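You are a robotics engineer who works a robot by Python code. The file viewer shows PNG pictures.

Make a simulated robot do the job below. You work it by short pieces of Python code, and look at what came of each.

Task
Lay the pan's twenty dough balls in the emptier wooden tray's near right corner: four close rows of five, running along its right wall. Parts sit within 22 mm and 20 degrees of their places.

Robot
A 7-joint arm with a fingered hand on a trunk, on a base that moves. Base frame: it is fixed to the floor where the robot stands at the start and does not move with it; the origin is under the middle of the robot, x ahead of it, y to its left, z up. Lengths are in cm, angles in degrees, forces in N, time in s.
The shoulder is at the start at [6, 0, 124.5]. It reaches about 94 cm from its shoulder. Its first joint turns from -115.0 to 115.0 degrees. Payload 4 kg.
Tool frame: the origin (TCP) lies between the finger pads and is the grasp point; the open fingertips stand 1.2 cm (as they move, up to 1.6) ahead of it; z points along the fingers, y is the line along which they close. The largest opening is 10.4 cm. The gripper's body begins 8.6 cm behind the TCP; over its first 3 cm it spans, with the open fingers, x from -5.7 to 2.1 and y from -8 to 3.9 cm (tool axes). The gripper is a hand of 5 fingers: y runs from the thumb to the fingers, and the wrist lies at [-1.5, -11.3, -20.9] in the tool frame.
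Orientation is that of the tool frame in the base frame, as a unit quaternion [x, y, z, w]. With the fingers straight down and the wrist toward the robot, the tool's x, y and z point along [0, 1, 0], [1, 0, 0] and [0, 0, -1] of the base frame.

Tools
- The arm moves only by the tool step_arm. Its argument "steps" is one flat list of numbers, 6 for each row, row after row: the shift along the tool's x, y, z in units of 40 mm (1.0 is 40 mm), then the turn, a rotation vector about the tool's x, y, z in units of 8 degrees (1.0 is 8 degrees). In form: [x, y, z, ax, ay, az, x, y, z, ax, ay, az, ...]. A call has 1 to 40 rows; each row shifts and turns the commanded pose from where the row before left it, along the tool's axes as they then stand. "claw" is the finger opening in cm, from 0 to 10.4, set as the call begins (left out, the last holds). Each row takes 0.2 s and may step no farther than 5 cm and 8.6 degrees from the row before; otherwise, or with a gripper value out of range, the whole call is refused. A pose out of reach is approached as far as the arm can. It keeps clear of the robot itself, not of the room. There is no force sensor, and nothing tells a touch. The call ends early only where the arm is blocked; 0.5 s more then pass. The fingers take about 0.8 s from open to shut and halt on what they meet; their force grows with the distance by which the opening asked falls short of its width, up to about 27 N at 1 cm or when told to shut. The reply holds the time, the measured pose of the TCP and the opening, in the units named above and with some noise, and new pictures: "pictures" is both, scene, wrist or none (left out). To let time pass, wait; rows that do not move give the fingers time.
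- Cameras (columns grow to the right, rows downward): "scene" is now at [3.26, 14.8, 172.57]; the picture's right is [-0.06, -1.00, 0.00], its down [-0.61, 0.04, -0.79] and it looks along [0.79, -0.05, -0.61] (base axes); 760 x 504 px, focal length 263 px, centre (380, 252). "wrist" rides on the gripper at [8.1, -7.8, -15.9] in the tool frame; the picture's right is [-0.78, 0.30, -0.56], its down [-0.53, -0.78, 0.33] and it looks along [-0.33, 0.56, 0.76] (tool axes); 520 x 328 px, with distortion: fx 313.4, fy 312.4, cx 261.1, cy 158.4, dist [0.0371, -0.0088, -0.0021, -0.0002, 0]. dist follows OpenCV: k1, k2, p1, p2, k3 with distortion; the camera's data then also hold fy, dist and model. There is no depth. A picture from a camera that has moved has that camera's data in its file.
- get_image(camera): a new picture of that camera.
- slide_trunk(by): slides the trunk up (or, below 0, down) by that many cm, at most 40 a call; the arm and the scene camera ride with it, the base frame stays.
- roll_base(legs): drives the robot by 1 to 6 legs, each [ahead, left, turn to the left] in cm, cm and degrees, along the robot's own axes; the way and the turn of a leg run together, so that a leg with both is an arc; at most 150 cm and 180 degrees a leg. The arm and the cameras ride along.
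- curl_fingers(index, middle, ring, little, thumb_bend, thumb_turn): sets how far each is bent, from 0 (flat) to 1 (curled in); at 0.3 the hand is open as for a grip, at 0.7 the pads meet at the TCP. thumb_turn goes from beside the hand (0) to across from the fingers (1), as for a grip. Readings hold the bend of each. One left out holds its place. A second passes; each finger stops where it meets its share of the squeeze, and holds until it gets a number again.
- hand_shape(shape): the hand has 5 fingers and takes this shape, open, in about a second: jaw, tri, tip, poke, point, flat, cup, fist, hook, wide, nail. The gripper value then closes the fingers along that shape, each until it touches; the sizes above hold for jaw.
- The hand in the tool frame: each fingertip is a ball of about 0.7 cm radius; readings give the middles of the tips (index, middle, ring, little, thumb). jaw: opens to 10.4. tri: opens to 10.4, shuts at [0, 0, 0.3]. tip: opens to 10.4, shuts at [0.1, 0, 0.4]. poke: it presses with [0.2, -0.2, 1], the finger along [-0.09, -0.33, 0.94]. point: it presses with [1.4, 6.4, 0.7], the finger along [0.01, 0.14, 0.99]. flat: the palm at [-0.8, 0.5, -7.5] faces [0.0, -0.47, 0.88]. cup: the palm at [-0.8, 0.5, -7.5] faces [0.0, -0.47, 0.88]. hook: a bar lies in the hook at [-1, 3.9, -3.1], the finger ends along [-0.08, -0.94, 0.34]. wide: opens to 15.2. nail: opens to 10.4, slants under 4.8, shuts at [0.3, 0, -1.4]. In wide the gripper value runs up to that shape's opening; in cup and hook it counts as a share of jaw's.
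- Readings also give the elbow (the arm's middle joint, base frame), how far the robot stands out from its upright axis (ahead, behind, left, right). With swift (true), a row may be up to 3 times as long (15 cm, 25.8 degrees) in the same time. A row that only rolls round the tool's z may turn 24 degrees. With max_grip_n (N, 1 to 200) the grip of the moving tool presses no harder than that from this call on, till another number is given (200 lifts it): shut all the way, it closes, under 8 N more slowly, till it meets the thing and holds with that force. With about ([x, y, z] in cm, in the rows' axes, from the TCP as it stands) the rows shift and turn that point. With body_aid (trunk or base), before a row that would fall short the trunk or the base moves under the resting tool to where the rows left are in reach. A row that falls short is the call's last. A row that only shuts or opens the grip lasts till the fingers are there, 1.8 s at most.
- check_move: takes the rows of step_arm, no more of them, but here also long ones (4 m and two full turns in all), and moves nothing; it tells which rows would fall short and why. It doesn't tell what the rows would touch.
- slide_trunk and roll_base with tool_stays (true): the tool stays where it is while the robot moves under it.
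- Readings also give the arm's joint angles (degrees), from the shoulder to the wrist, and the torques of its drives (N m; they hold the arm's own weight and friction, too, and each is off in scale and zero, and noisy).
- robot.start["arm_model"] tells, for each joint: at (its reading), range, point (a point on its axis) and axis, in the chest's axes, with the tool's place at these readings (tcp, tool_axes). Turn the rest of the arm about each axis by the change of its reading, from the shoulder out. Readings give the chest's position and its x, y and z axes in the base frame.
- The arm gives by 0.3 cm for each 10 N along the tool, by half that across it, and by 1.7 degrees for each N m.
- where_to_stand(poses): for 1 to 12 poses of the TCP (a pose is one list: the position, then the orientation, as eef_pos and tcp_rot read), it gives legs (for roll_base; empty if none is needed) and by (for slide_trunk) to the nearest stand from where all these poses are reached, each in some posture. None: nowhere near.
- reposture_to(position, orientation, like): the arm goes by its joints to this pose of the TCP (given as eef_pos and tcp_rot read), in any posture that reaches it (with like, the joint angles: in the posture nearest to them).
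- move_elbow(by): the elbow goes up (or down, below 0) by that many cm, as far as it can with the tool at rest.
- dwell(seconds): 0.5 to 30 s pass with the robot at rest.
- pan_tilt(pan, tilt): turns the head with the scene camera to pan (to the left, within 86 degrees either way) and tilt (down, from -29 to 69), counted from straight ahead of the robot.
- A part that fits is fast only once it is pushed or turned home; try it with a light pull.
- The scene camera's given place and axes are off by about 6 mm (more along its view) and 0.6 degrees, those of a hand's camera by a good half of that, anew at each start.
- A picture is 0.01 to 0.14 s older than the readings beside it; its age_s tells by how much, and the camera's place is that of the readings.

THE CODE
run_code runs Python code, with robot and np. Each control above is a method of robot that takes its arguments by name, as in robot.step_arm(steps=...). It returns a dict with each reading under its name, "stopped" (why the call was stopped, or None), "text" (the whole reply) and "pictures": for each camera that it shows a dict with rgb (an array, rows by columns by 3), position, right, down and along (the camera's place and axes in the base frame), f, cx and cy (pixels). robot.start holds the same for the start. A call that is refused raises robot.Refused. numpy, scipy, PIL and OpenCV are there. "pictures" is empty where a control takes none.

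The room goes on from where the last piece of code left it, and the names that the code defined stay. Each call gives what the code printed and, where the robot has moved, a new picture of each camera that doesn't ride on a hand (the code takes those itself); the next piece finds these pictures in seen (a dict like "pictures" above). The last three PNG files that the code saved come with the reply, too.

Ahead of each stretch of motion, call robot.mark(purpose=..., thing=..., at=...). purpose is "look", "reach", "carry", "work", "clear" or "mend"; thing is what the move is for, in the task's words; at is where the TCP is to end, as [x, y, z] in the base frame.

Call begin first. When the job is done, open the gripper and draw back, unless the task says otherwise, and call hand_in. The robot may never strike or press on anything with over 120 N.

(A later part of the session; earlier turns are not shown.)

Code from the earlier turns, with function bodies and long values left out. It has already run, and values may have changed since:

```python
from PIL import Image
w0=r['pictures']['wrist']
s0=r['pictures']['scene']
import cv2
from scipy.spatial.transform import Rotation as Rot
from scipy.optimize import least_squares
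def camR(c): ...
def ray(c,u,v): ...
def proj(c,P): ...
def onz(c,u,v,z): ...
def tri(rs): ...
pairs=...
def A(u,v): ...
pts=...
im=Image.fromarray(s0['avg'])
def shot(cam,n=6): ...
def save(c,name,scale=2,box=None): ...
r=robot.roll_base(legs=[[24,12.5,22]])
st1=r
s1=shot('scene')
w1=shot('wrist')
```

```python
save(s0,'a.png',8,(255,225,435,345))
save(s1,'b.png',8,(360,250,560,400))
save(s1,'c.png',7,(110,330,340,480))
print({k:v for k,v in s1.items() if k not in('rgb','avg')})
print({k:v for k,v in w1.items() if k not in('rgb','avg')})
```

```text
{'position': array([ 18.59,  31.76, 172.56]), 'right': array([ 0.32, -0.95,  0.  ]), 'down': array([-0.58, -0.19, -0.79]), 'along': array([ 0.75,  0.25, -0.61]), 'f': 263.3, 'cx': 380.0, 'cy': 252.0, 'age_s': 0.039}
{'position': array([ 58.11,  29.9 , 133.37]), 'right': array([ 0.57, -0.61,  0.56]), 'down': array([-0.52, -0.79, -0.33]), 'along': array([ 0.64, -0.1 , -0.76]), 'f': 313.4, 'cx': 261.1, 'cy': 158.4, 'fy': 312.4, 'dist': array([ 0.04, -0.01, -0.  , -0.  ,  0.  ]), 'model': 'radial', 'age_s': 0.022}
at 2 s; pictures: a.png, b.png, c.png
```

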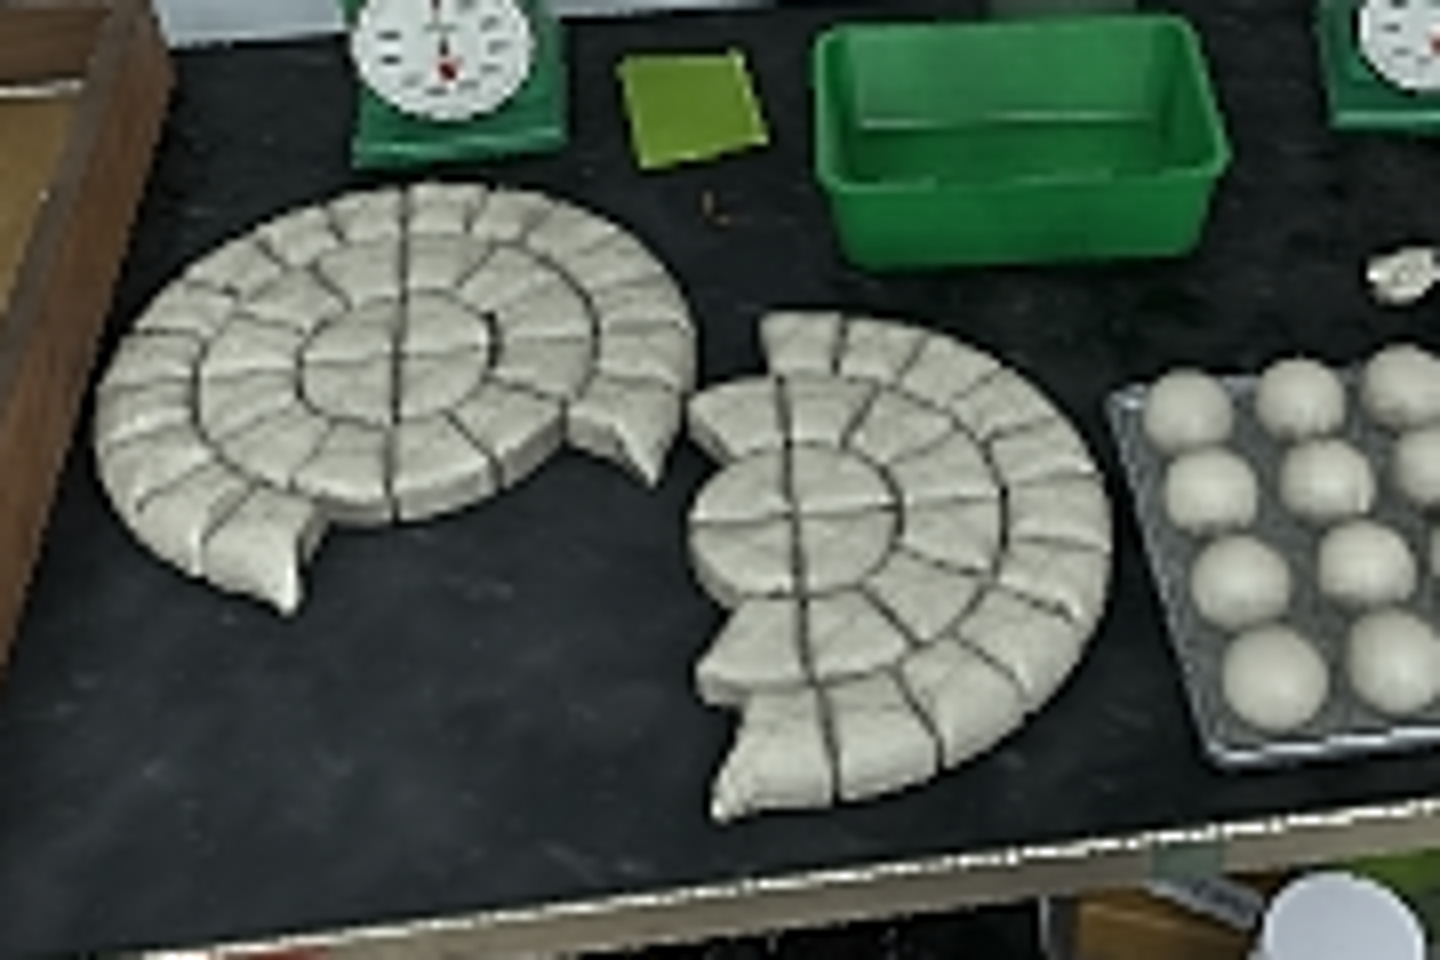

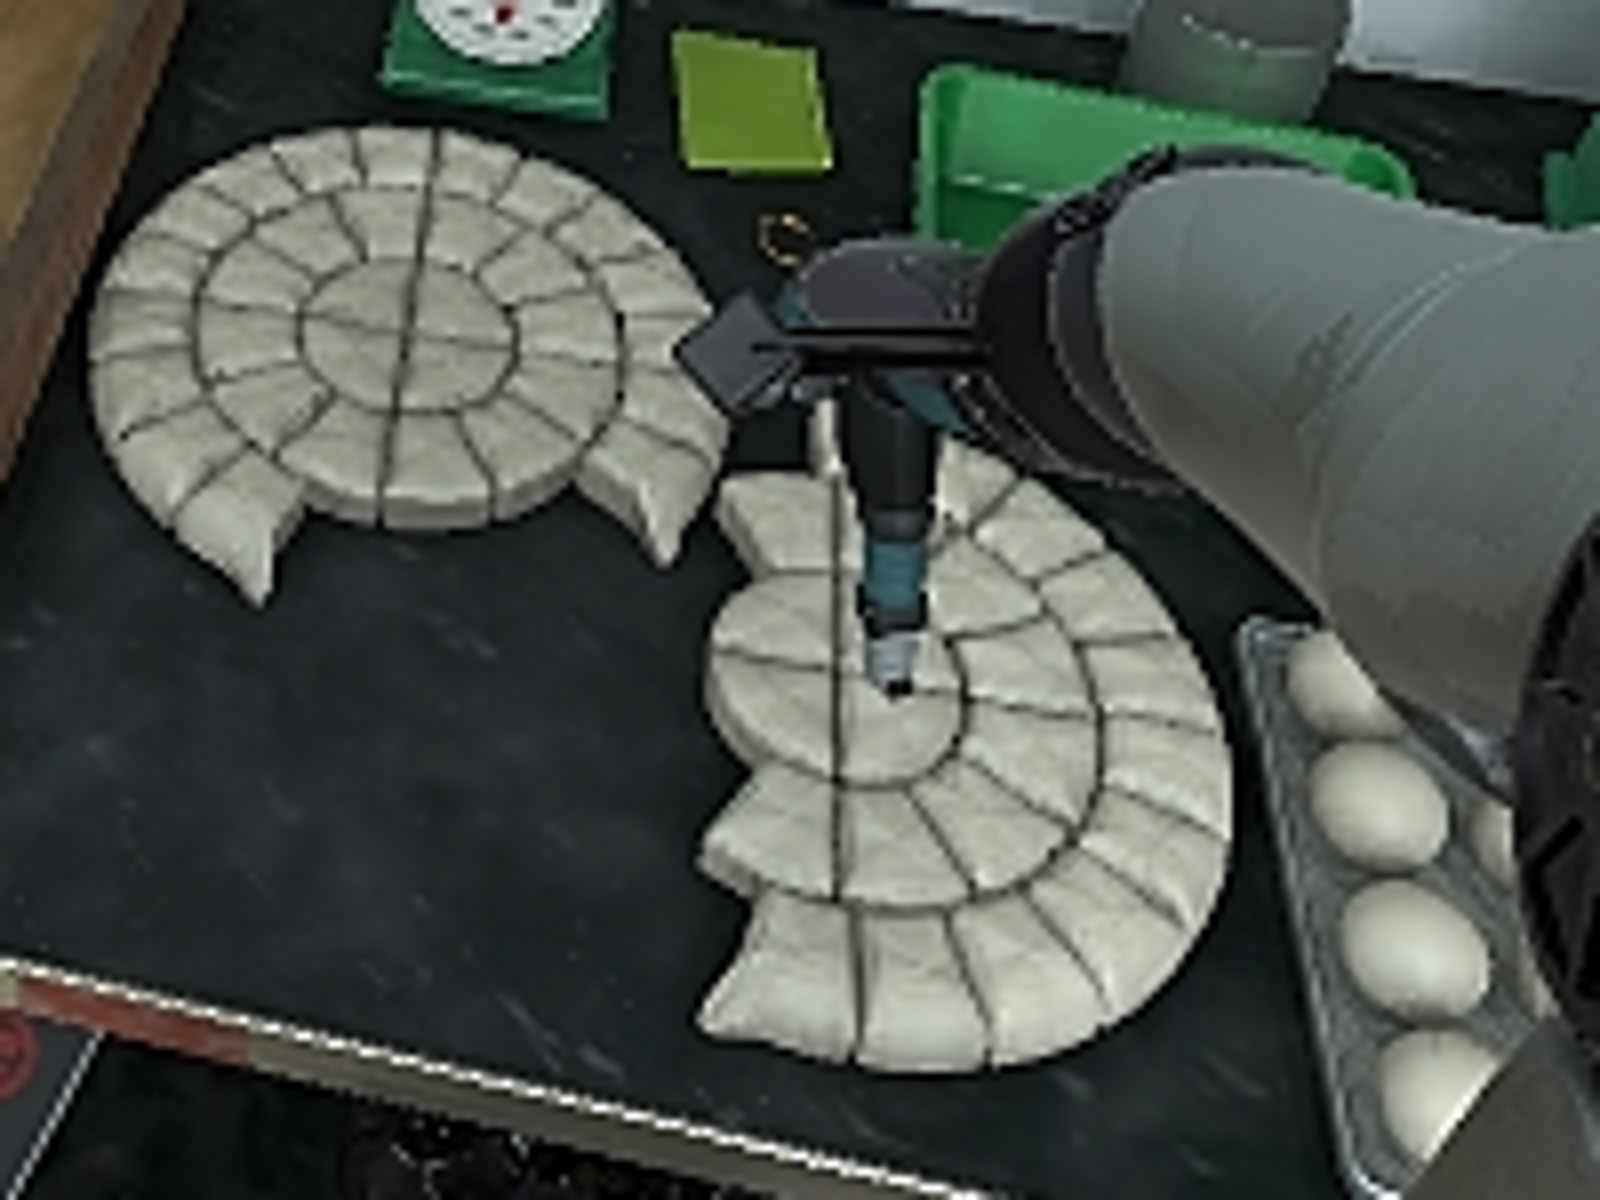

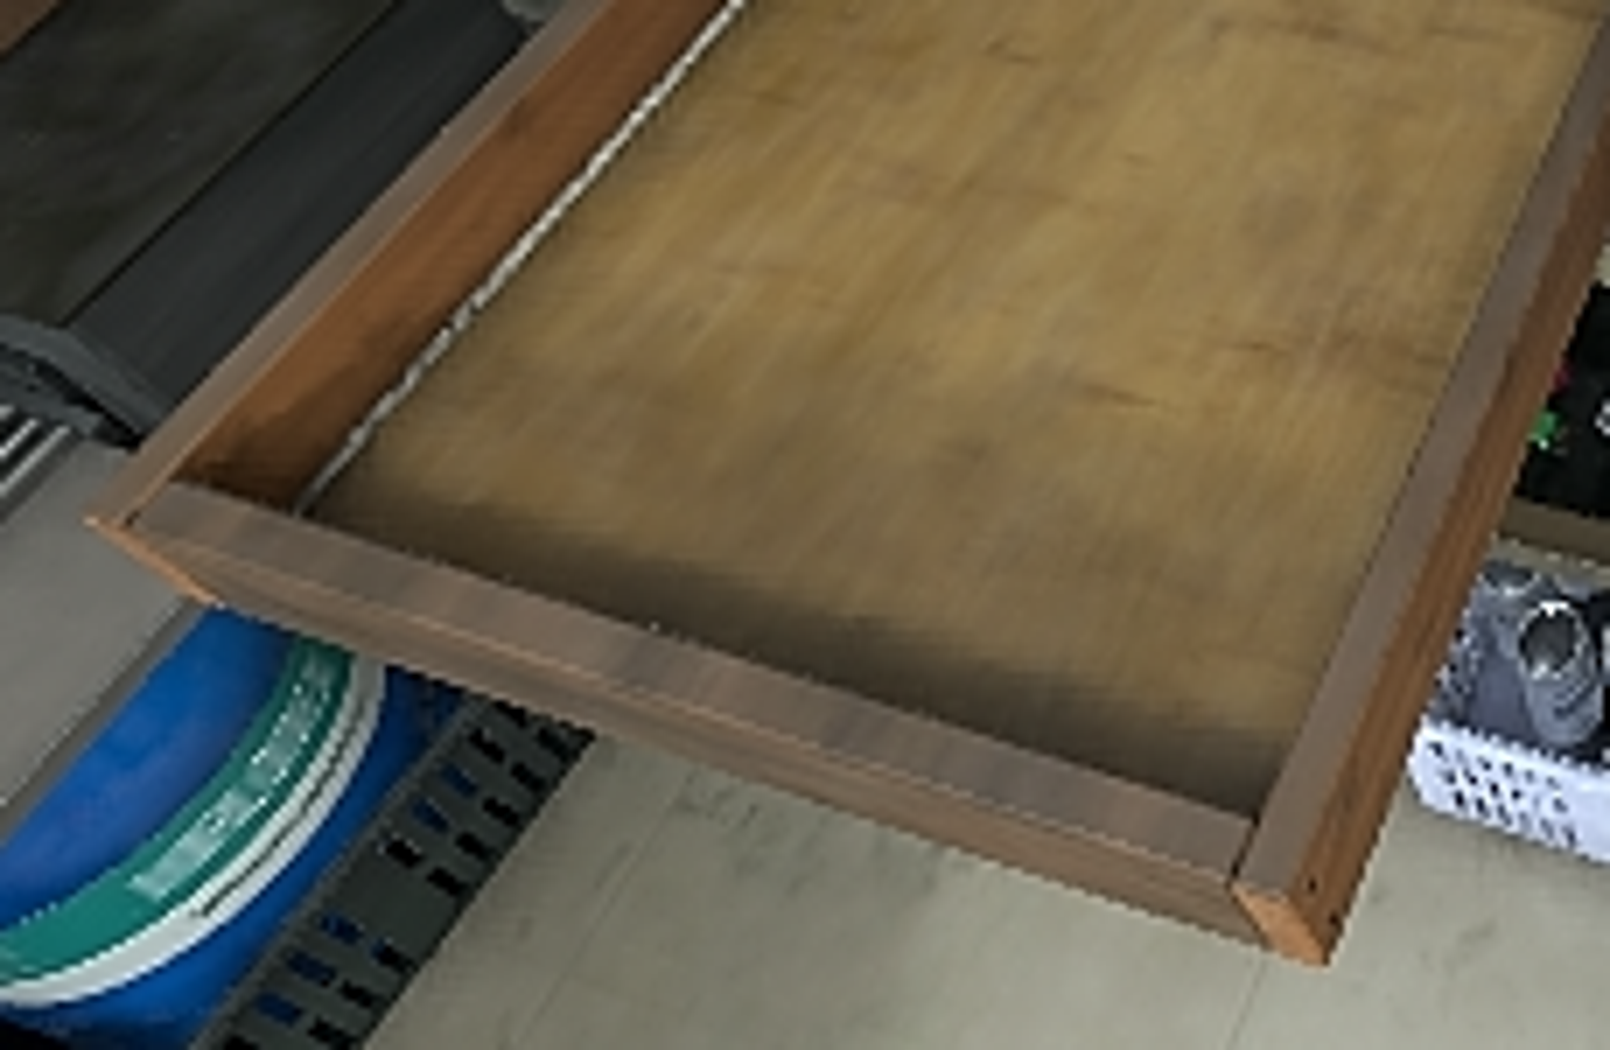

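```python
cams={'s0':s0,'s1':s1,'w0':w0,'w1':w1}
a0=lambda u,v:('s0',255+u/8,225+v/8)
a1=lambda u,v:('s1',360+u/8,250+v/8)
b0=lambda u,v:('s0',330+u/7,190+v/7)
t0=lambda u,v:('s0',160+u/12,380+v/12)
t1=lambda u,v:('s1',110+u/7,330+v/7)
W=lambda n,u,v:(n,u/3,v/3)
obs={
'Ac':[a0(397,354),a1(408,333),W('w1',594,161)],
'An':[a0(393,421),a1(394,411),W('w1',529,205)],
'Af':[a0(403,293),a1(420,258),W('w1',650,126)],
'Bc':[a0(795,515),a1(837,677),W('w1',695,628)],
'Bn':[a0(802,596),a1(838,783),W('w1',625,713)],
'Bf':[a0(788,442),a1(836,573),W('w1',753,557)],
'Bn2':[a0(810,682),a1(838,903),W('w1',541,808)],
'Btip':[a0(718,820),a1(700,1027),W('w1',342,850)],
'AtipL':[a0(289,613),a1(259,604),W('w1',276,253)],
'AtipR':[a0(652,486),a1(667,566),W('w1',648,464)],
'scr1':[a0(642,167),a1(690,166),W('w1',882,229)],
'scr2':[a0(620,60),a1(673,33),W('w1',941,147)],
'Bo1':[a0(838,800),a1(856,1062),W('w0',141,115)],
'Bo2':[a0(941,765),a1(988,1065),W('w0',277,141)],
'Bo3':[a0(1027,712),a1(1112,1015),W('w0',387,133)],
'b30':[a0(1188,412),W('w0',625,46)],
'b20':[a0(1210,490),a1(1379,806),W('w0',592,109),W('w1',966,942)],
'b10':[a0(1241,581),a1(1415,950),W('w0',553,186)],
'b00':[a0(1274,678),W('w0',513,273)],
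'b31':[a0(1300,400),W('w0',715,110),W('w1',1081,925)],
'b01':[b0(697,824),W('w0',622,334)],
'b02':[b0(808,811),W('w0',724,396)],
'b34':[b0(895,565),W('w0',938,272)],
'NRin':[t0(470,530),t1(1255,822)],
'NRseam':[t0(440,622),t1(1232,880)],
'NRout':[t0(540,605),t1(1283,897)],
'NRbot':[t0(683,735),t1(1328,965)],
'nail1':[t0(594,597),t1(1312,884)],
'nail2':[t0(665,661),t1(1333,921)],
'FRtop':[('s0',1093/4,180+173/4),('s1',773/2,461/2)],
'FLtop':[('s0',697/4,180+198/4),('s1',597/2,437/2)],
'FLfloor':[('s0',722/4,180+247/4),('s1',604/2,461/2)],
}
def corr(c,e):
    R=camR(c); U,_,Vt=np.linalg.svd(R); R=U@Vt
    R2=R@Rot.from_rotvec(np.radians(e[3:])).as_matrix()
    d=dict(c); d['position']=np.array(c['position'])+R@e[:3]; d['right'],d['down'],d['along']=R2.T
    return d
def BA(obs,cams,extra=None,verbose=True):
    names=list(obs)
    P0=[tri([ray(cams[n],u,v) for n,u,v in obs[k]])[0] for k in names]
    def res(x):
        es,ew=x[:6],x[6:12]
        cc={n:corr(c,es if n[0]=='s' else ew) for n,c in cams.items()}
        P=dict(zip(names,x[12:].reshape(-1,3)))
        out=[es/np.array([.5,.5,.8,.5,.5,.5]),ew/np.array([.3,.3,.45,.3,.3,.3])]
        for k in names:
            for n,u,v in obs[k]:
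                out.append((proj(cc[n],P[k])[0]-[u,v])/(0.35 if n[0]=='s' else 0.7))
        if extra: out.append(np.ravel(extra(P,cc)))
        return np.concatenate(out)
    sol=least_squares(res,np.r_[np.zeros(12),np.ravel(P0)],loss='soft_l1')
    x=sol.x; P=dict(zip(names,x[12:].reshape(-1,3)))
    cov=np.linalg.inv(sol.jac.T@sol.jac); sd=np.sqrt(np.diag(cov))
    if verbose:
        print('scene',x[:6],sd[:6]);print('wrist',x[6:12],sd[6:12]); print('rms',np.sqrt(np.mean(sol.fun**2)))
        for i,k in enumerate(names): print(k,P[k],sd[12+3*i:15+3*i])
    return x[:6],x[6:12],P
ES,EW,PP=BA(obs,cams)
```

```text
scene [-0.23 -0.09  0.02 -0.11 -0.3  -0.54] [0.29 0.39 0.3  0.23 0.18 0.16]
wrist [ 0.06  0.18  0.02  0.   -0.02 -0.07] [0.28 0.32 0.42 0.24 0.25 0.16]
rms 3.5970689563205775
Ac [94.72 44.39 93.35] [0.92 0.45 0.86]
An [89.51 43.79 93.03] [0.81 0.43 0.81]
Af [100.74  45.16  92.79] [1.26 0.5  1.06]
Bc [81.65 21.52 92.52] [0.62 0.38 0.69]
Bn [75.94 21.06 92.76] [0.54 0.37 0.59]
Bf [87.01 22.09 92.8 ] [0.74 0.4  0.76]
Bn2 [70.51 20.64 92.58] [0.5  0.36 0.56]
Btip [64.45 24.8  90.51] [0.46 0.33 0.59]
AtipL [78.05 47.3  90.62] [0.55 0.38 0.63]
AtipR [87.49 29.49 89.55] [0.92 0.39 1.04]
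scr1 [115.74  32.47  90.72] [1.51 0.47 1.14]
scr2 [128.19  35.12  90.83] [1.85 0.53 1.23]
Bo1 [71.98 17.84 81.48] [0.66 0.38 0.71]
Bo2 [72.24 12.86 83.78] [3.82 1.1  4.92]
Bo3 [71.38  9.43 89.51] [1.22 0.59 1.75]
b30 [87.32  0.17 93.71] [1.13 0.44 0.92]
b20 [82.3  -0.39 92.88] [0.56 0.43 0.48]
b10 [75.83 -1.05 92.84] [0.6  0.42 0.56]
b00 [68.9  -1.8  93.55] [0.8  0.4  0.93]
b31 [88.67 -6.22 93.3 ] [0.61 0.47 0.49]
b01 [69.63 -7.86 93.6 ] [1.13 0.48 1.35]
b02 [ 70.22 -14.25  93.6 ] [2.41 1.05 2.96]
b34 [ 91.48 -25.37  92.57] [2.45 1.18 2.04]
NRin [31.71 59.01 97.31] [0.31 0.28 0.68]
NRseam [30.09 58.88 97.14] [0.3  0.27 0.68]
NRout [30.26 56.94 97.22] [0.3  0.27 0.67]
NRbot [30.27 56.85 89.53] [0.32 0.27 0.74]
nail1 [31.19 57.05 94.97] [0.31 0.29 0.73]
nail2 [31.1  56.84 91.47] [0.32 0.28 0.74]
FRtop [128.89  66.3   97.57] [2.67 1.08 1.72]
FLtop [126.   117.4   96.52] [3.53 2.88 2.29]
FLfloor [120.74 113.03  92.44] [3.69 3.05 2.68]
at 2 s; pictures: none, as the robot has not moved
```

```python
obs['Bo1']=[a0(838,800),a1(856,1062)]
obs['Bo2']=[a0(941,765),a1(988,1065),W('w0',141,115)]
obs['Bo3']=[a0(1027,712),a1(1112,1015),W('w0',277,141)]
def lev(P,ks,s): 
    z=np.array([P[k][2] for k in ks]); return (z-z.mean())/s
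def extra(P,cc):
    return np.concatenate([lev(P,[k for k in P if k[0]=='b'],0.1),lev(P,['NRin','NRseam','NRout','FRtop','FLtop'],0.1),lev(P,['Ac','An','Af','Bc','Bn','Bf','Bn2'],0.2),(P['NRout']-P['NRbot'])[:2]/0.05])
ES,EW,PP=BA(obs,cams,extra)
c=corr(s1,ES)
q=np.array(st1['tcp_rot']);Rt=Rot.from_quat(q).as_matrix()
tips=np.array(st1['fingertips'])@Rt.T+st1['eef_pos']
print((proj(c,tips)-[360,250])*8,(proj(s1,tips)-[360,250])*8)
print(proj(corr(w1,EW),tips)*3)
```

```text
scene [-0.45 -0.2  -0.06 -0.25 -0.26 -0.49] [0.27 0.38 0.3  0.21 0.17 0.14]
wrist [ 0.    0.07  0.11 -0.13 -0.14  0.19] [0.28 0.28 0.44 0.24 0.26 0.15]
rms 0.6144071738786855
Ac [95.32 44.69 92.56] [0.64 0.4  0.55]
An [89.8  44.01 92.53] [0.6  0.38 0.54]
Af [100.81  45.31  92.52] [0.69 0.41 0.55]
Bc [81.49 21.68 92.51] [0.55 0.38 0.54]
Bn [75.89 21.18 92.52] [0.51 0.36 0.53]
Bf [86.99 22.19 92.54] [0.59 0.39 0.54]
Bn2 [70.41 20.78 92.45] [0.48 0.35 0.53]
Btip [64.41 24.99 90.32] [0.45 0.32 0.59]
AtipL [78.22 47.58 90.17] [0.55 0.37 0.64]
AtipR [87.51 29.61 89.25] [0.97 0.39 1.09]
scr1 [114.96  32.5   91.06] [1.5  0.47 1.16]
scr2 [127.37  35.09  91.1 ] [1.8  0.53 1.24]
Bo1 [65.02 19.29 90.58] [0.63 0.35 0.85]
Bo2 [66.52 14.43 90.74] [0.48 0.36 0.51]
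Bo3 [69.34 10.07 91.05] [0.56 0.38 0.6 ]
b30 [88.03  0.22 92.97] [0.62 0.45 0.49]
b20 [82.05 -0.24 92.91] [0.56 0.43 0.48]
b10 [75.53 -0.92 92.96] [0.52 0.41 0.49]
b00 [69.26 -1.72 92.96] [0.5  0.4  0.49]
b31 [88.65 -6.18 93.  ] [0.6  0.47 0.48]
b01 [70.01 -7.84 92.96] [0.52 0.42 0.49]
b02 [ 70.57 -14.3   92.96] [0.54 0.44 0.49]
b34 [ 90.69 -24.99  92.96] [0.7  0.54 0.49]
NRin [31.44 59.03 97.76] [0.29 0.23 0.58]
NRseam [29.79 58.84 97.75] [0.28 0.22 0.58]
NRout [29.98 56.93 97.76] [0.29 0.22 0.57]
NRbot [29.99 56.92 89.97] [0.29 0.22 0.63]
nail1 [30.9  57.05 95.52] [0.31 0.28 0.71]
nail2 [30.8  56.84 92.03] [0.31 0.27 0.72]
FRtop [128.19  66.2   97.76] [1.17 0.6  0.58]
FLtop [123.84 115.79  97.76] [1.05 0.86 0.58]
FLfloor [119.65 112.33  93.03] [3.41 2.81 2.48]
[[778.19 389.63]
 [823.13 382.22]
 [874.39 376.67]
 [928.27 341.47]
 [904.9  667.57]] [[759.08 388.02]
 [803.94 380.2 ]
 [855.04 374.16]
 [908.26 338.34]
 [886.65 664.38]]
[[ 819.08  428.42]
 [ 874.68  457.93]
 [ 933.65  494.31]
 [1030.68  506.82]
 [ 665.15  954.32]]
at 2 s; pictures: none, as the robot has not moved
```

```python
from PIL import ImageDraw
def topview(c,z,x0,x1,y0,y1,ppc=20,grid=5,o=(0,0),ang=0):
    # image up = +x', left = +y'
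    H=int((x1-x0)*ppc);Wd=int((y1-y0)*ppc)
    yy,xx=np.meshgrid(y1-(np.arange(Wd)+.5)/ppc,x1-(np.arange(H)+.5)/ppc)
    ca,sa=np.cos(np.radians(ang)),np.sin(np.radians(ang))
    P=np.stack([o[0]+ca*xx-sa*yy,o[1]+sa*xx+ca*yy,np.full_like(xx,z)],-1).reshape(-1,3)
    uv=(proj(c,P)-0.5).reshape(H,Wd,2).astype(np.float32)
    im=Image.fromarray(cv2.remap(c.get('avg',c['rgb']),uv[...,0],uv[...,1],cv2.INTER_CUBIC))
    if grid:
        d=ImageDraw.Draw(im,'RGBA')
        for x in np.arange(np.ceil(x0/grid)*grid,x1,grid):
            d.line([(0,(x1-x)*ppc),(Wd,(x1-x)*ppc)],fill=(0,255,255,70)); d.text((2,(x1-x)*ppc),'%g'%x,fill=(255,255,0))
        for y in np.arange(np.ceil(y0/grid)*grid,y1,grid):
            d.line([((y1-y)*ppc,0),((y1-y)*ppc,H)],fill=(0,255,255,70)); d.text(((y1-y)*ppc+2,2),'%g'%y,fill=(255,255,0))
    return im
def hcat(ims):
    o=Image.new('RGB',(sum(i.width for i in ims),max(i.height for i in ims)));x=0
    for i in ims:o.paste(i,(x,0));x+=i.width
    return o
S0,S1,W0,W1=corr(s0,ES),corr(s1,ES),corr(w0,EW),corr(w1,EW)
TO=PP['NRin'][:2]; TA=5.3
hcat([topview(S0,93,35,70,-5,15,30,5,TO,TA),topview(S1,93,35,70,-5,15,30,5,TO,TA)]).save('a.png')
topview(S1,97.76,-5,105,-5,60,12,5,TO,TA).save('b.png')
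topview(S1,93,20,135,130,230,11,10).save('c.png')
```

```text
at 2 s; pictures: a.png, b.png, c.png
```

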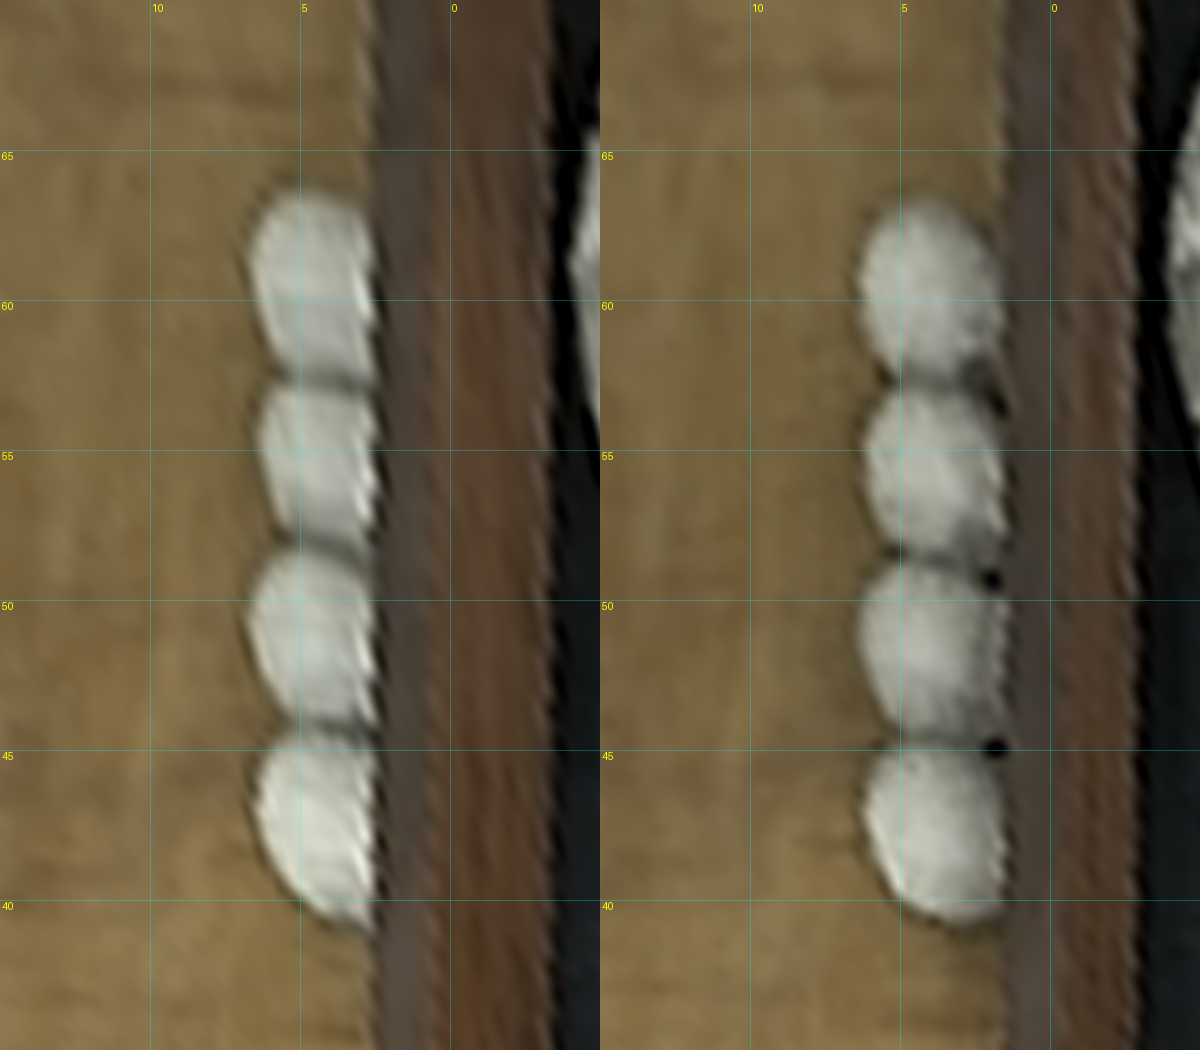

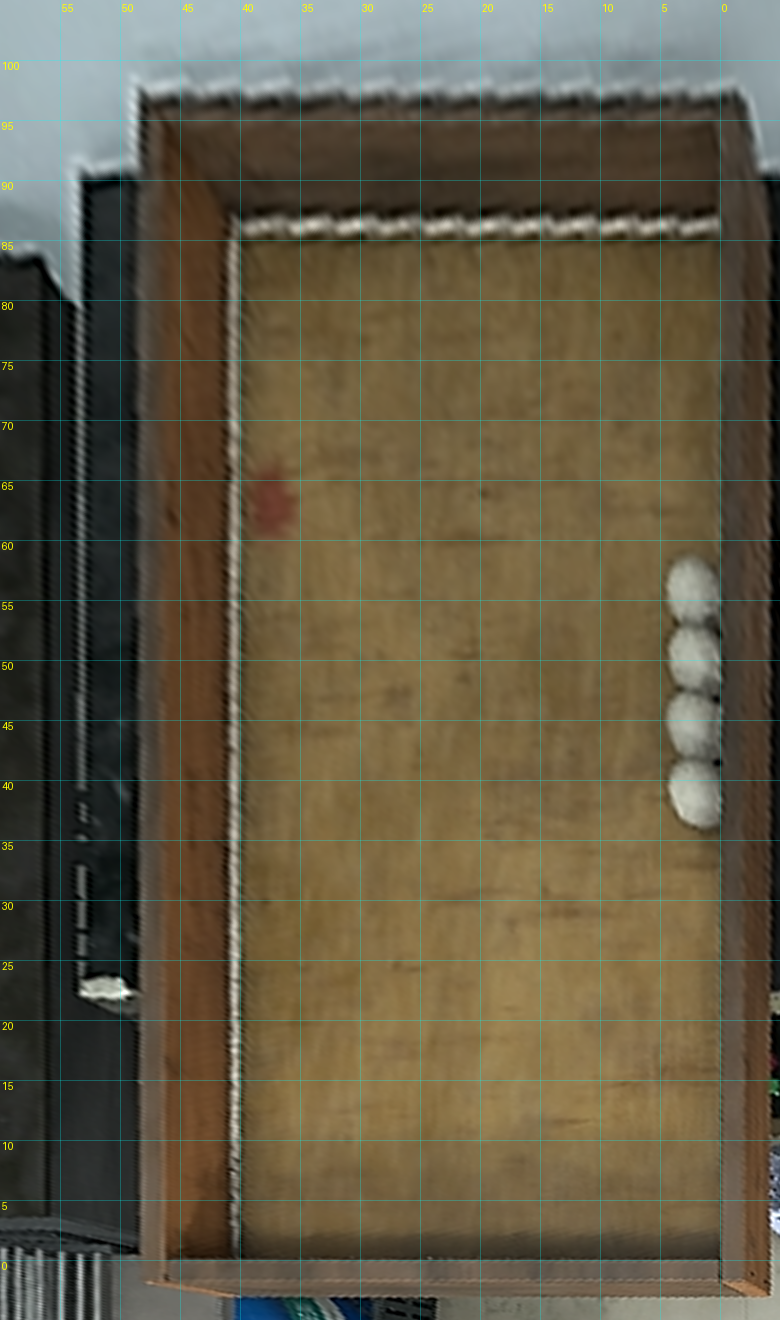

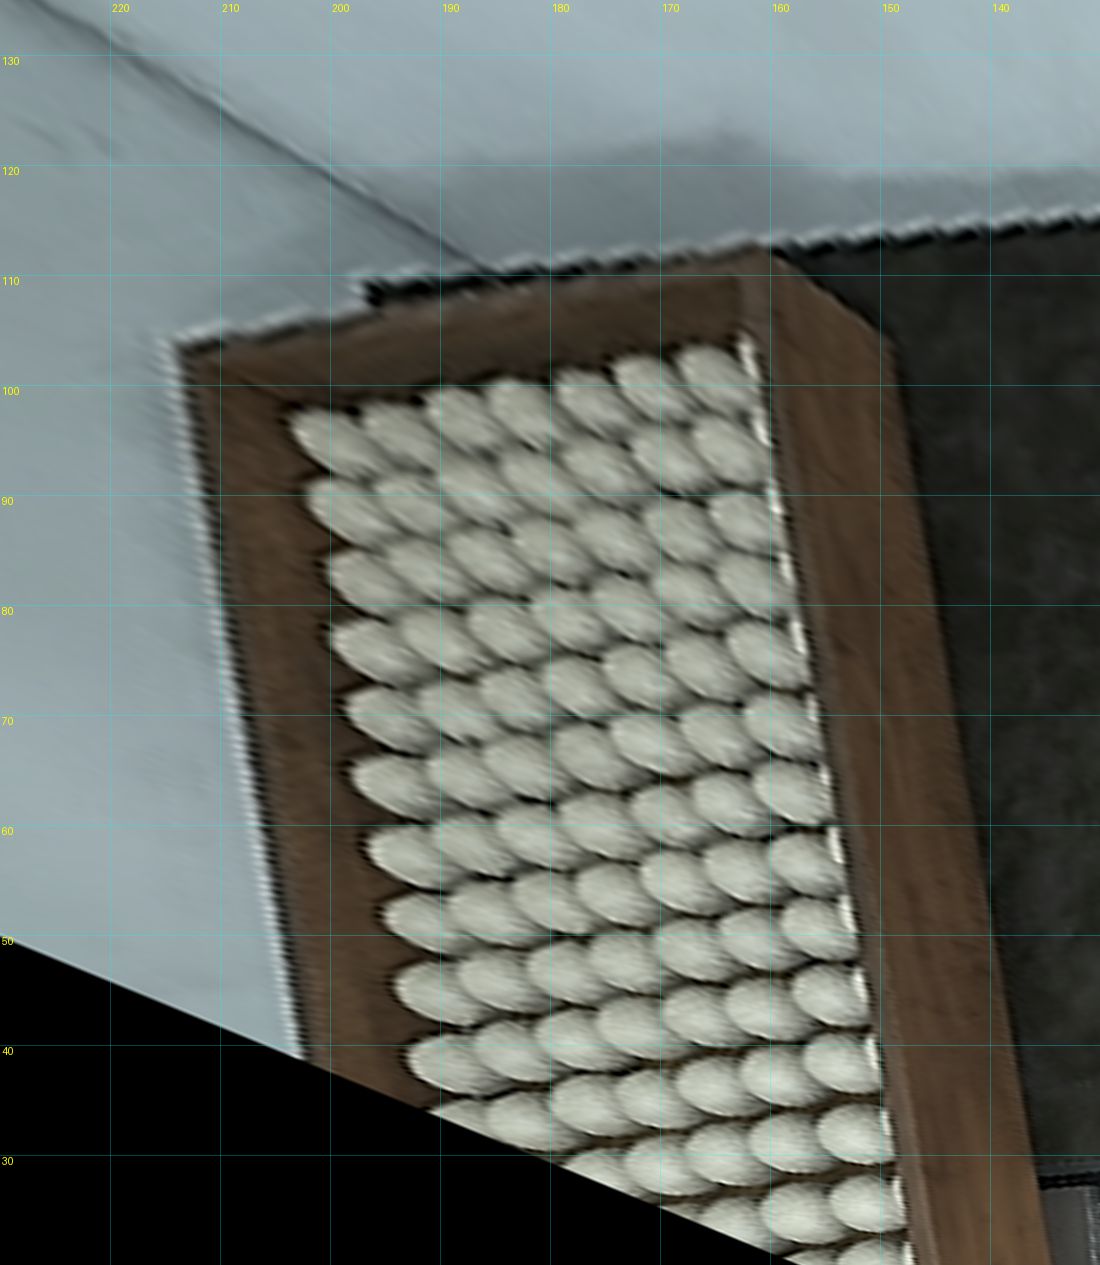

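```python
from scipy.ndimage import map_coordinates, gaussian_filter
def sil(c,C,a,h,n=48):
    Sx=np.array([a,a,h]); o=(np.array(c['position'])-C)/Sx; d=np.linalg.norm(o); e=o/d
    u=np.cross(e,[0,0,1.]); u/=np.linalg.norm(u); v=np.cross(e,u)
    t=np.arange(n)*2*np.pi/n; rr=np.sqrt(1-1/d**2)
    return proj(c,C+(e/d+rr*(np.outer(np.cos(t),u)+np.outer(np.sin(t),v)))*Sx)
def gray(c):
    if 'g' not in c: c['g']=gaussian_filter(c.get('avg',c['rgb']).astype(float)@[.4,.4,.2],0.5)
    return c['g']
def edges(c,C,a,h,rng,n=48,g=None):
    s=sil(c,C,a,h,n); m=s.mean(0); nrm=(s-m)/np.linalg.norm(s-m,axis=1)[:,None]
    t=np.arange(-rng,rng+.01,.1); pts=s[:,None,:]+t[None,:,None]*nrm[:,None,:]
    g=gray(c) if g is None else g
    f=lambda p:map_coordinates(g,[p[...,1]-.5,p[...,0]-.5],order=1,mode='nearest')
    gr=f(pts-0.7*nrm[:,None,:])-f(pts+0.7*nrm[:,None,:])
    k=gr.argmax(1); w=gr.max(1); ok=(k>0)&(k<len(t)-1)&(w>8)
    E=pts[np.arange(n),k]
    ok&=(E[:,0]>1)&(E[:,1]>1)&(E[:,0]<g.shape[1]-1)&(E[:,1]<g.shape[0]-1)
    return E[ok],w[ok]
def eres(c,E,C,a,h):
    Sx=np.array([a,a,h]); D=rays(c,E)/Sx; D/=np.linalg.norm(D,axis=1)[:,None]
    o=(C-np.array(c['position']))/Sx
    return (np.linalg.norm(np.cross(D,o),axis=1)-1)*a
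def rays(c,E):
    if 'dist' in c:
        K=np.array([[c['f'],0,c['cx']],[0,c['fy'],c['cy']],[0,0,1]])
        xy=cv2.undistortPoints(np.array(E,float).reshape(-1,1,2),K,np.array(c['dist'],float))[:,0]
    else: xy=(E-[c['cx'],c['cy']])/c['f']
    return np.c_[xy,np.ones(len(xy))]@camR(c).T
def overlay(c,Cs,a,h,name,scale=3,box=None,pts=None):
    im=Image.fromarray(c.get('avg',c['rgb'])); box=box or (0,0,im.width,im.height)
    im=im.crop(box); im=im.resize((int(im.width*scale),int(im.height*scale)),Image.BICUBIC); d=ImageDraw.Draw(im)
    for C in Cs:
        for p in (sil(c,np.array(C,float),a,h,36)-box[:2])*scale: d.ellipse([p[0]-1,p[1]-1,p[0]+1,p[1]+1],fill=(255,0,0))
    if pts is not None:
        for p in (proj(c,pts)-box[:2])*scale: d.ellipse([p[0]-2,p[1]-2,p[0]+2,p[1]+2],fill=(0,255,0))
    if name: im.save(name)
    return im
ex=(PP['b30']-PP['b00'])/3; ey=(PP['b34']-PP['b30'])/4
print(ex,ey)
pan={(i,j):np.r_[(PP['b00']+i*ex+j*ey)[:2],92.95] for i in range(4) for j in range(5)}
vis=[(0,0),(0,1),(0,2),(1,0),(1,1),(1,2),(2,0),(2,1),(2,2),(2,3),(3,0),(3,1),(3,2),(3,3),(3,4)]
a_,h_=2.55,2.3
for it,rng in enumerate([4,2.5,2]):
    Es={k:edges(W0,pan[k],a_,h_,rng)[0] for k in vis}
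    def res(x):
        return np.concatenate([eres(W0,Es[k],np.r_[x[2+2*i:4+2*i],92.95],x[0],x[1]) for i,k in enumerate(vis)])
    sol=least_squares(res,np.r_[a_,h_,np.ravel([pan[k][:2] for k in vis])],loss='cauchy',f_scale=.07)
    a_,h_=sol.x[:2]
    for i,k in enumerate(vis): pan[k][:2]=sol.x[2+2*i:4+2*i]
    print(a_,h_,np.median(abs(sol.fun)))
for k in pan: print(k,pan[k])
overlay(W0,pan.values(),a_,h_,'a.png',6,(130,0,340,200))
overlay(S0,pan.values(),a_,h_,'b.png',12,(385,260,495,325))
```

```text
[6.26 0.65 0.  ] [ 0.66 -6.3  -0.  ]
2.4679293280186645 1.8486327813206913 0.050505717814666284
2.458297518314752 1.645465421064514 0.058610476567398
2.452703650177824 1.6435861120339263 0.057380786934100536
(0, 0) [69.07 -1.84 92.95]
(0, 1) [69.9  -7.93 92.95]
(0, 2) [ 70.83 -14.54  92.95]
(0, 3) [ 71.26 -20.63  92.95]
(0, 4) [ 71.92 -26.93  92.95]
(1, 0) [75.7  -1.01 92.95]
(1, 1) [76.33 -7.57 92.95]
(1, 2) [ 77.09 -13.88  92.95]
(1, 3) [ 77.51 -19.98  92.95]
(1, 4) [ 78.18 -26.28  92.95]
(2, 0) [82.17 -0.33 92.95]
(2, 1) [82.65 -6.67 92.95]
(2, 2) [ 83.37 -12.92  92.95]
(2, 3) [ 83.99 -19.33  92.95]
(2, 4) [ 84.44 -25.64  92.95]
(3, 0) [88.42  0.06 92.95]
(3, 1) [89.15 -6.37 92.95]
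(3, 2) [ 89.81 -12.52  92.95]
(3, 3) [ 90.55 -18.78  92.95]
(3, 4) [ 91.08 -25.26  92.95]
at 2 s; pictures: a.png, b.png
```

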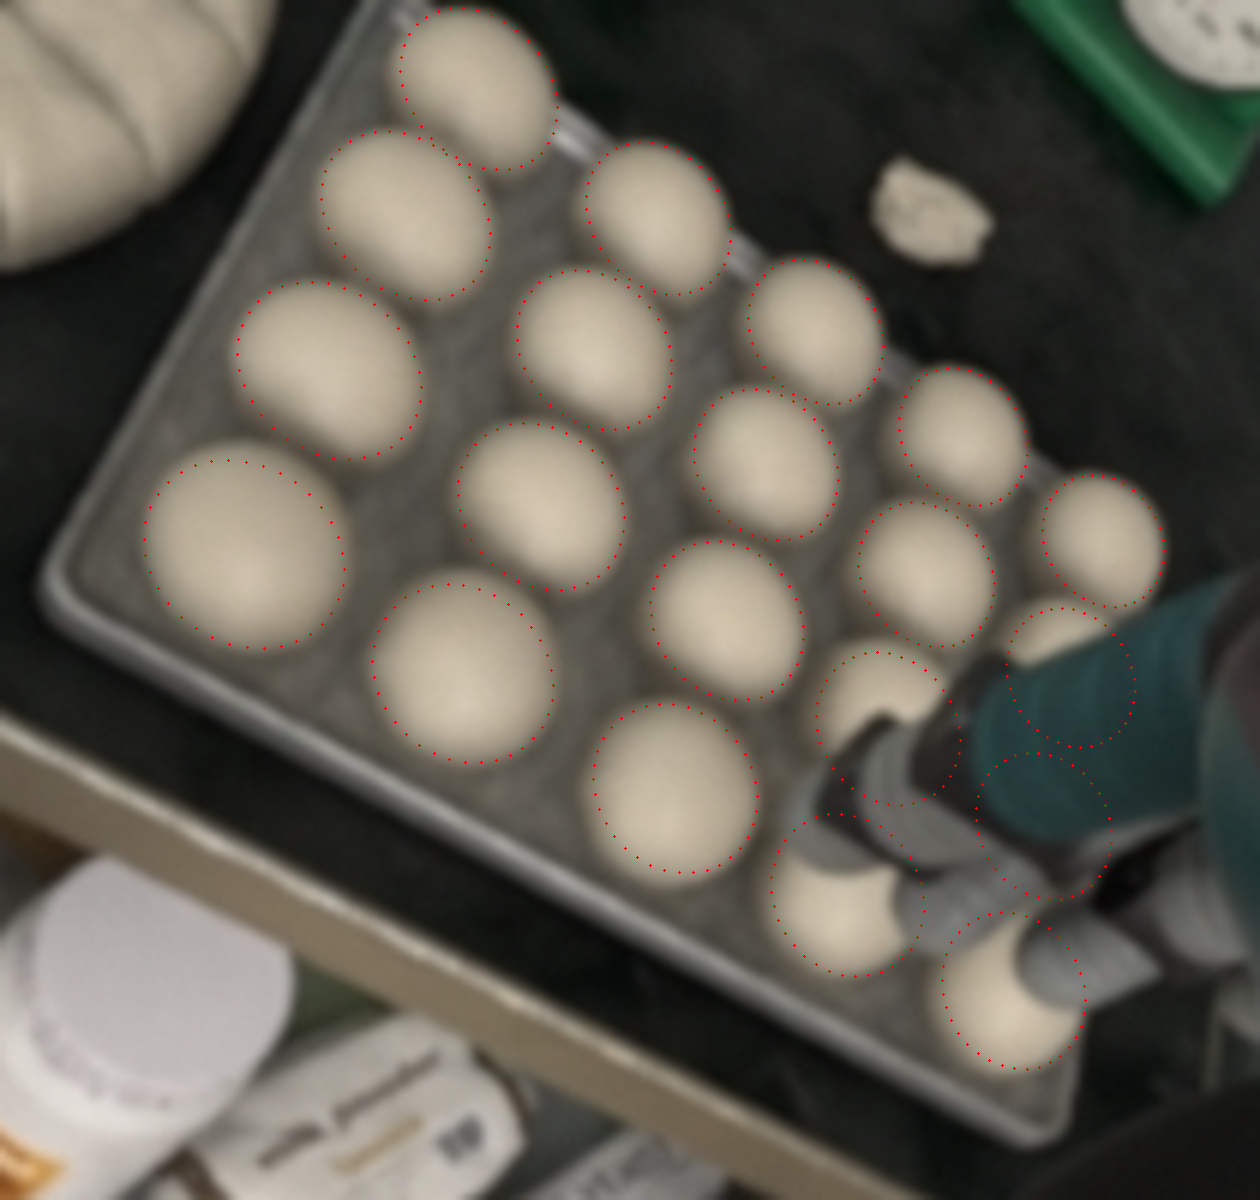

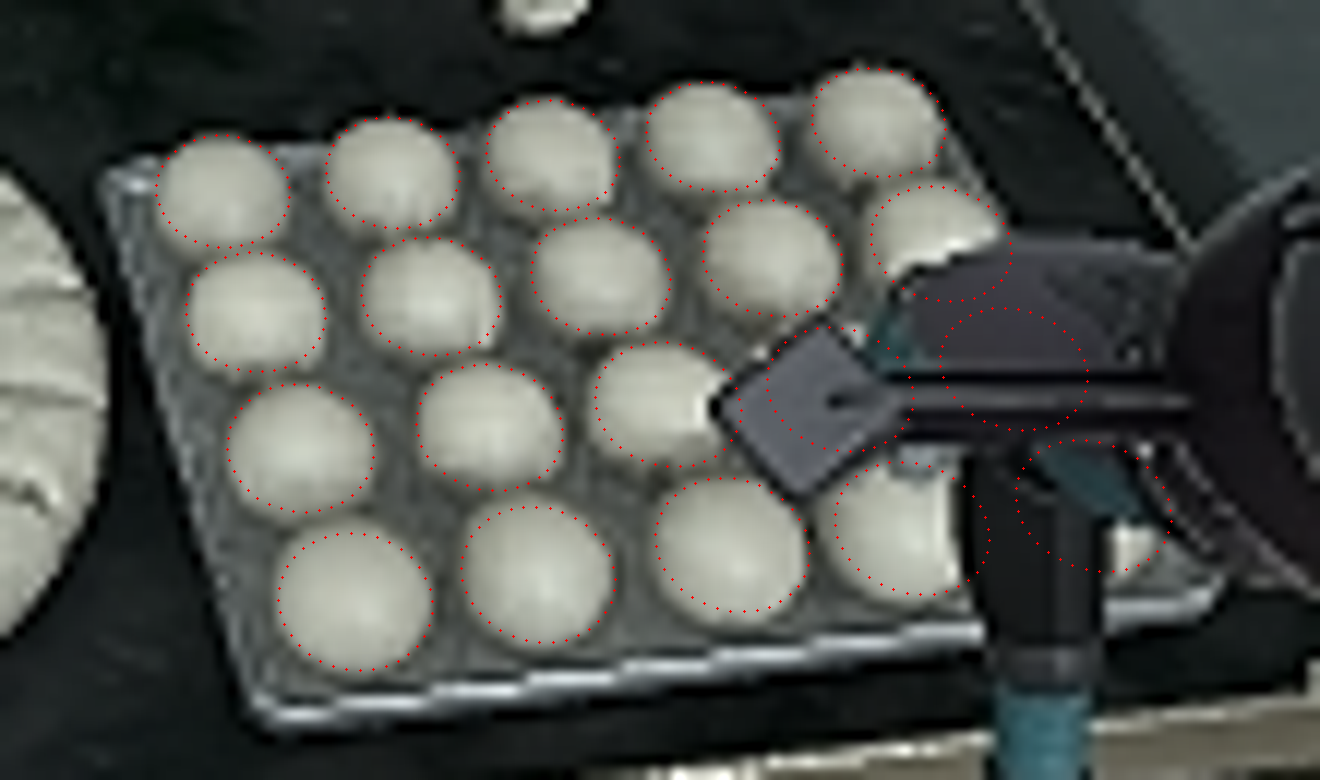

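```python
robot.mark(purpose='reach',thing='dough ball',at=[69.1,-1.8,93])
r=robot.hand_shape(shape='tri'); print(r['text']); st2=r
w2=shot('wrist'); s2=shot('scene')
save(w2,'a.png',3); save(s2,'b.png',12,(430,265,520,350))
```

```text
clock: 3.2
eef_pos: [68.35, 25.14, 117.35]
tcp_rot: [0.56, 0.829, -0.001, -0.001]
finger_gap: 10.19
shape: tri
bend: [0.31, 0.3, 0.92, 0.92, 0.3, 0.97]
fingertips: [[0.86, 5.81, 0.28], [-0.87, 5.99, 0.35], [-2.55, -0.79, -4.97], [-3.75, -0.81, -5.66], [-0.01, -6.0, 0.21]]
joint angles: [12.1, 6.2, -9.6, 120.8, 38.2, 22.4, -53.1]
joint torques: [1.31, -11.11, 0.13, -6.03, 0.2, -0.5, -0.05]
elbow: [30.2, 19.54, 159.26]
trunk travel left (down, up): [-82.5, 16.5]
robot x, y, heading: [20.9, 16.76, 21.9]
stands out: [54.6, 27.6, 27.6, 27.6]
chest position: [21.18, 16.86, 124.47]
chest axes: [[0.9275, 0.3739, -0.0008], [-0.3739, 0.9275, -0.0004], [0.0006, 0.0006, 1.0]]
head pan, tilt: [-3.4, 37.5]
at 3 s; pictures: scene, a.png, b.png
```

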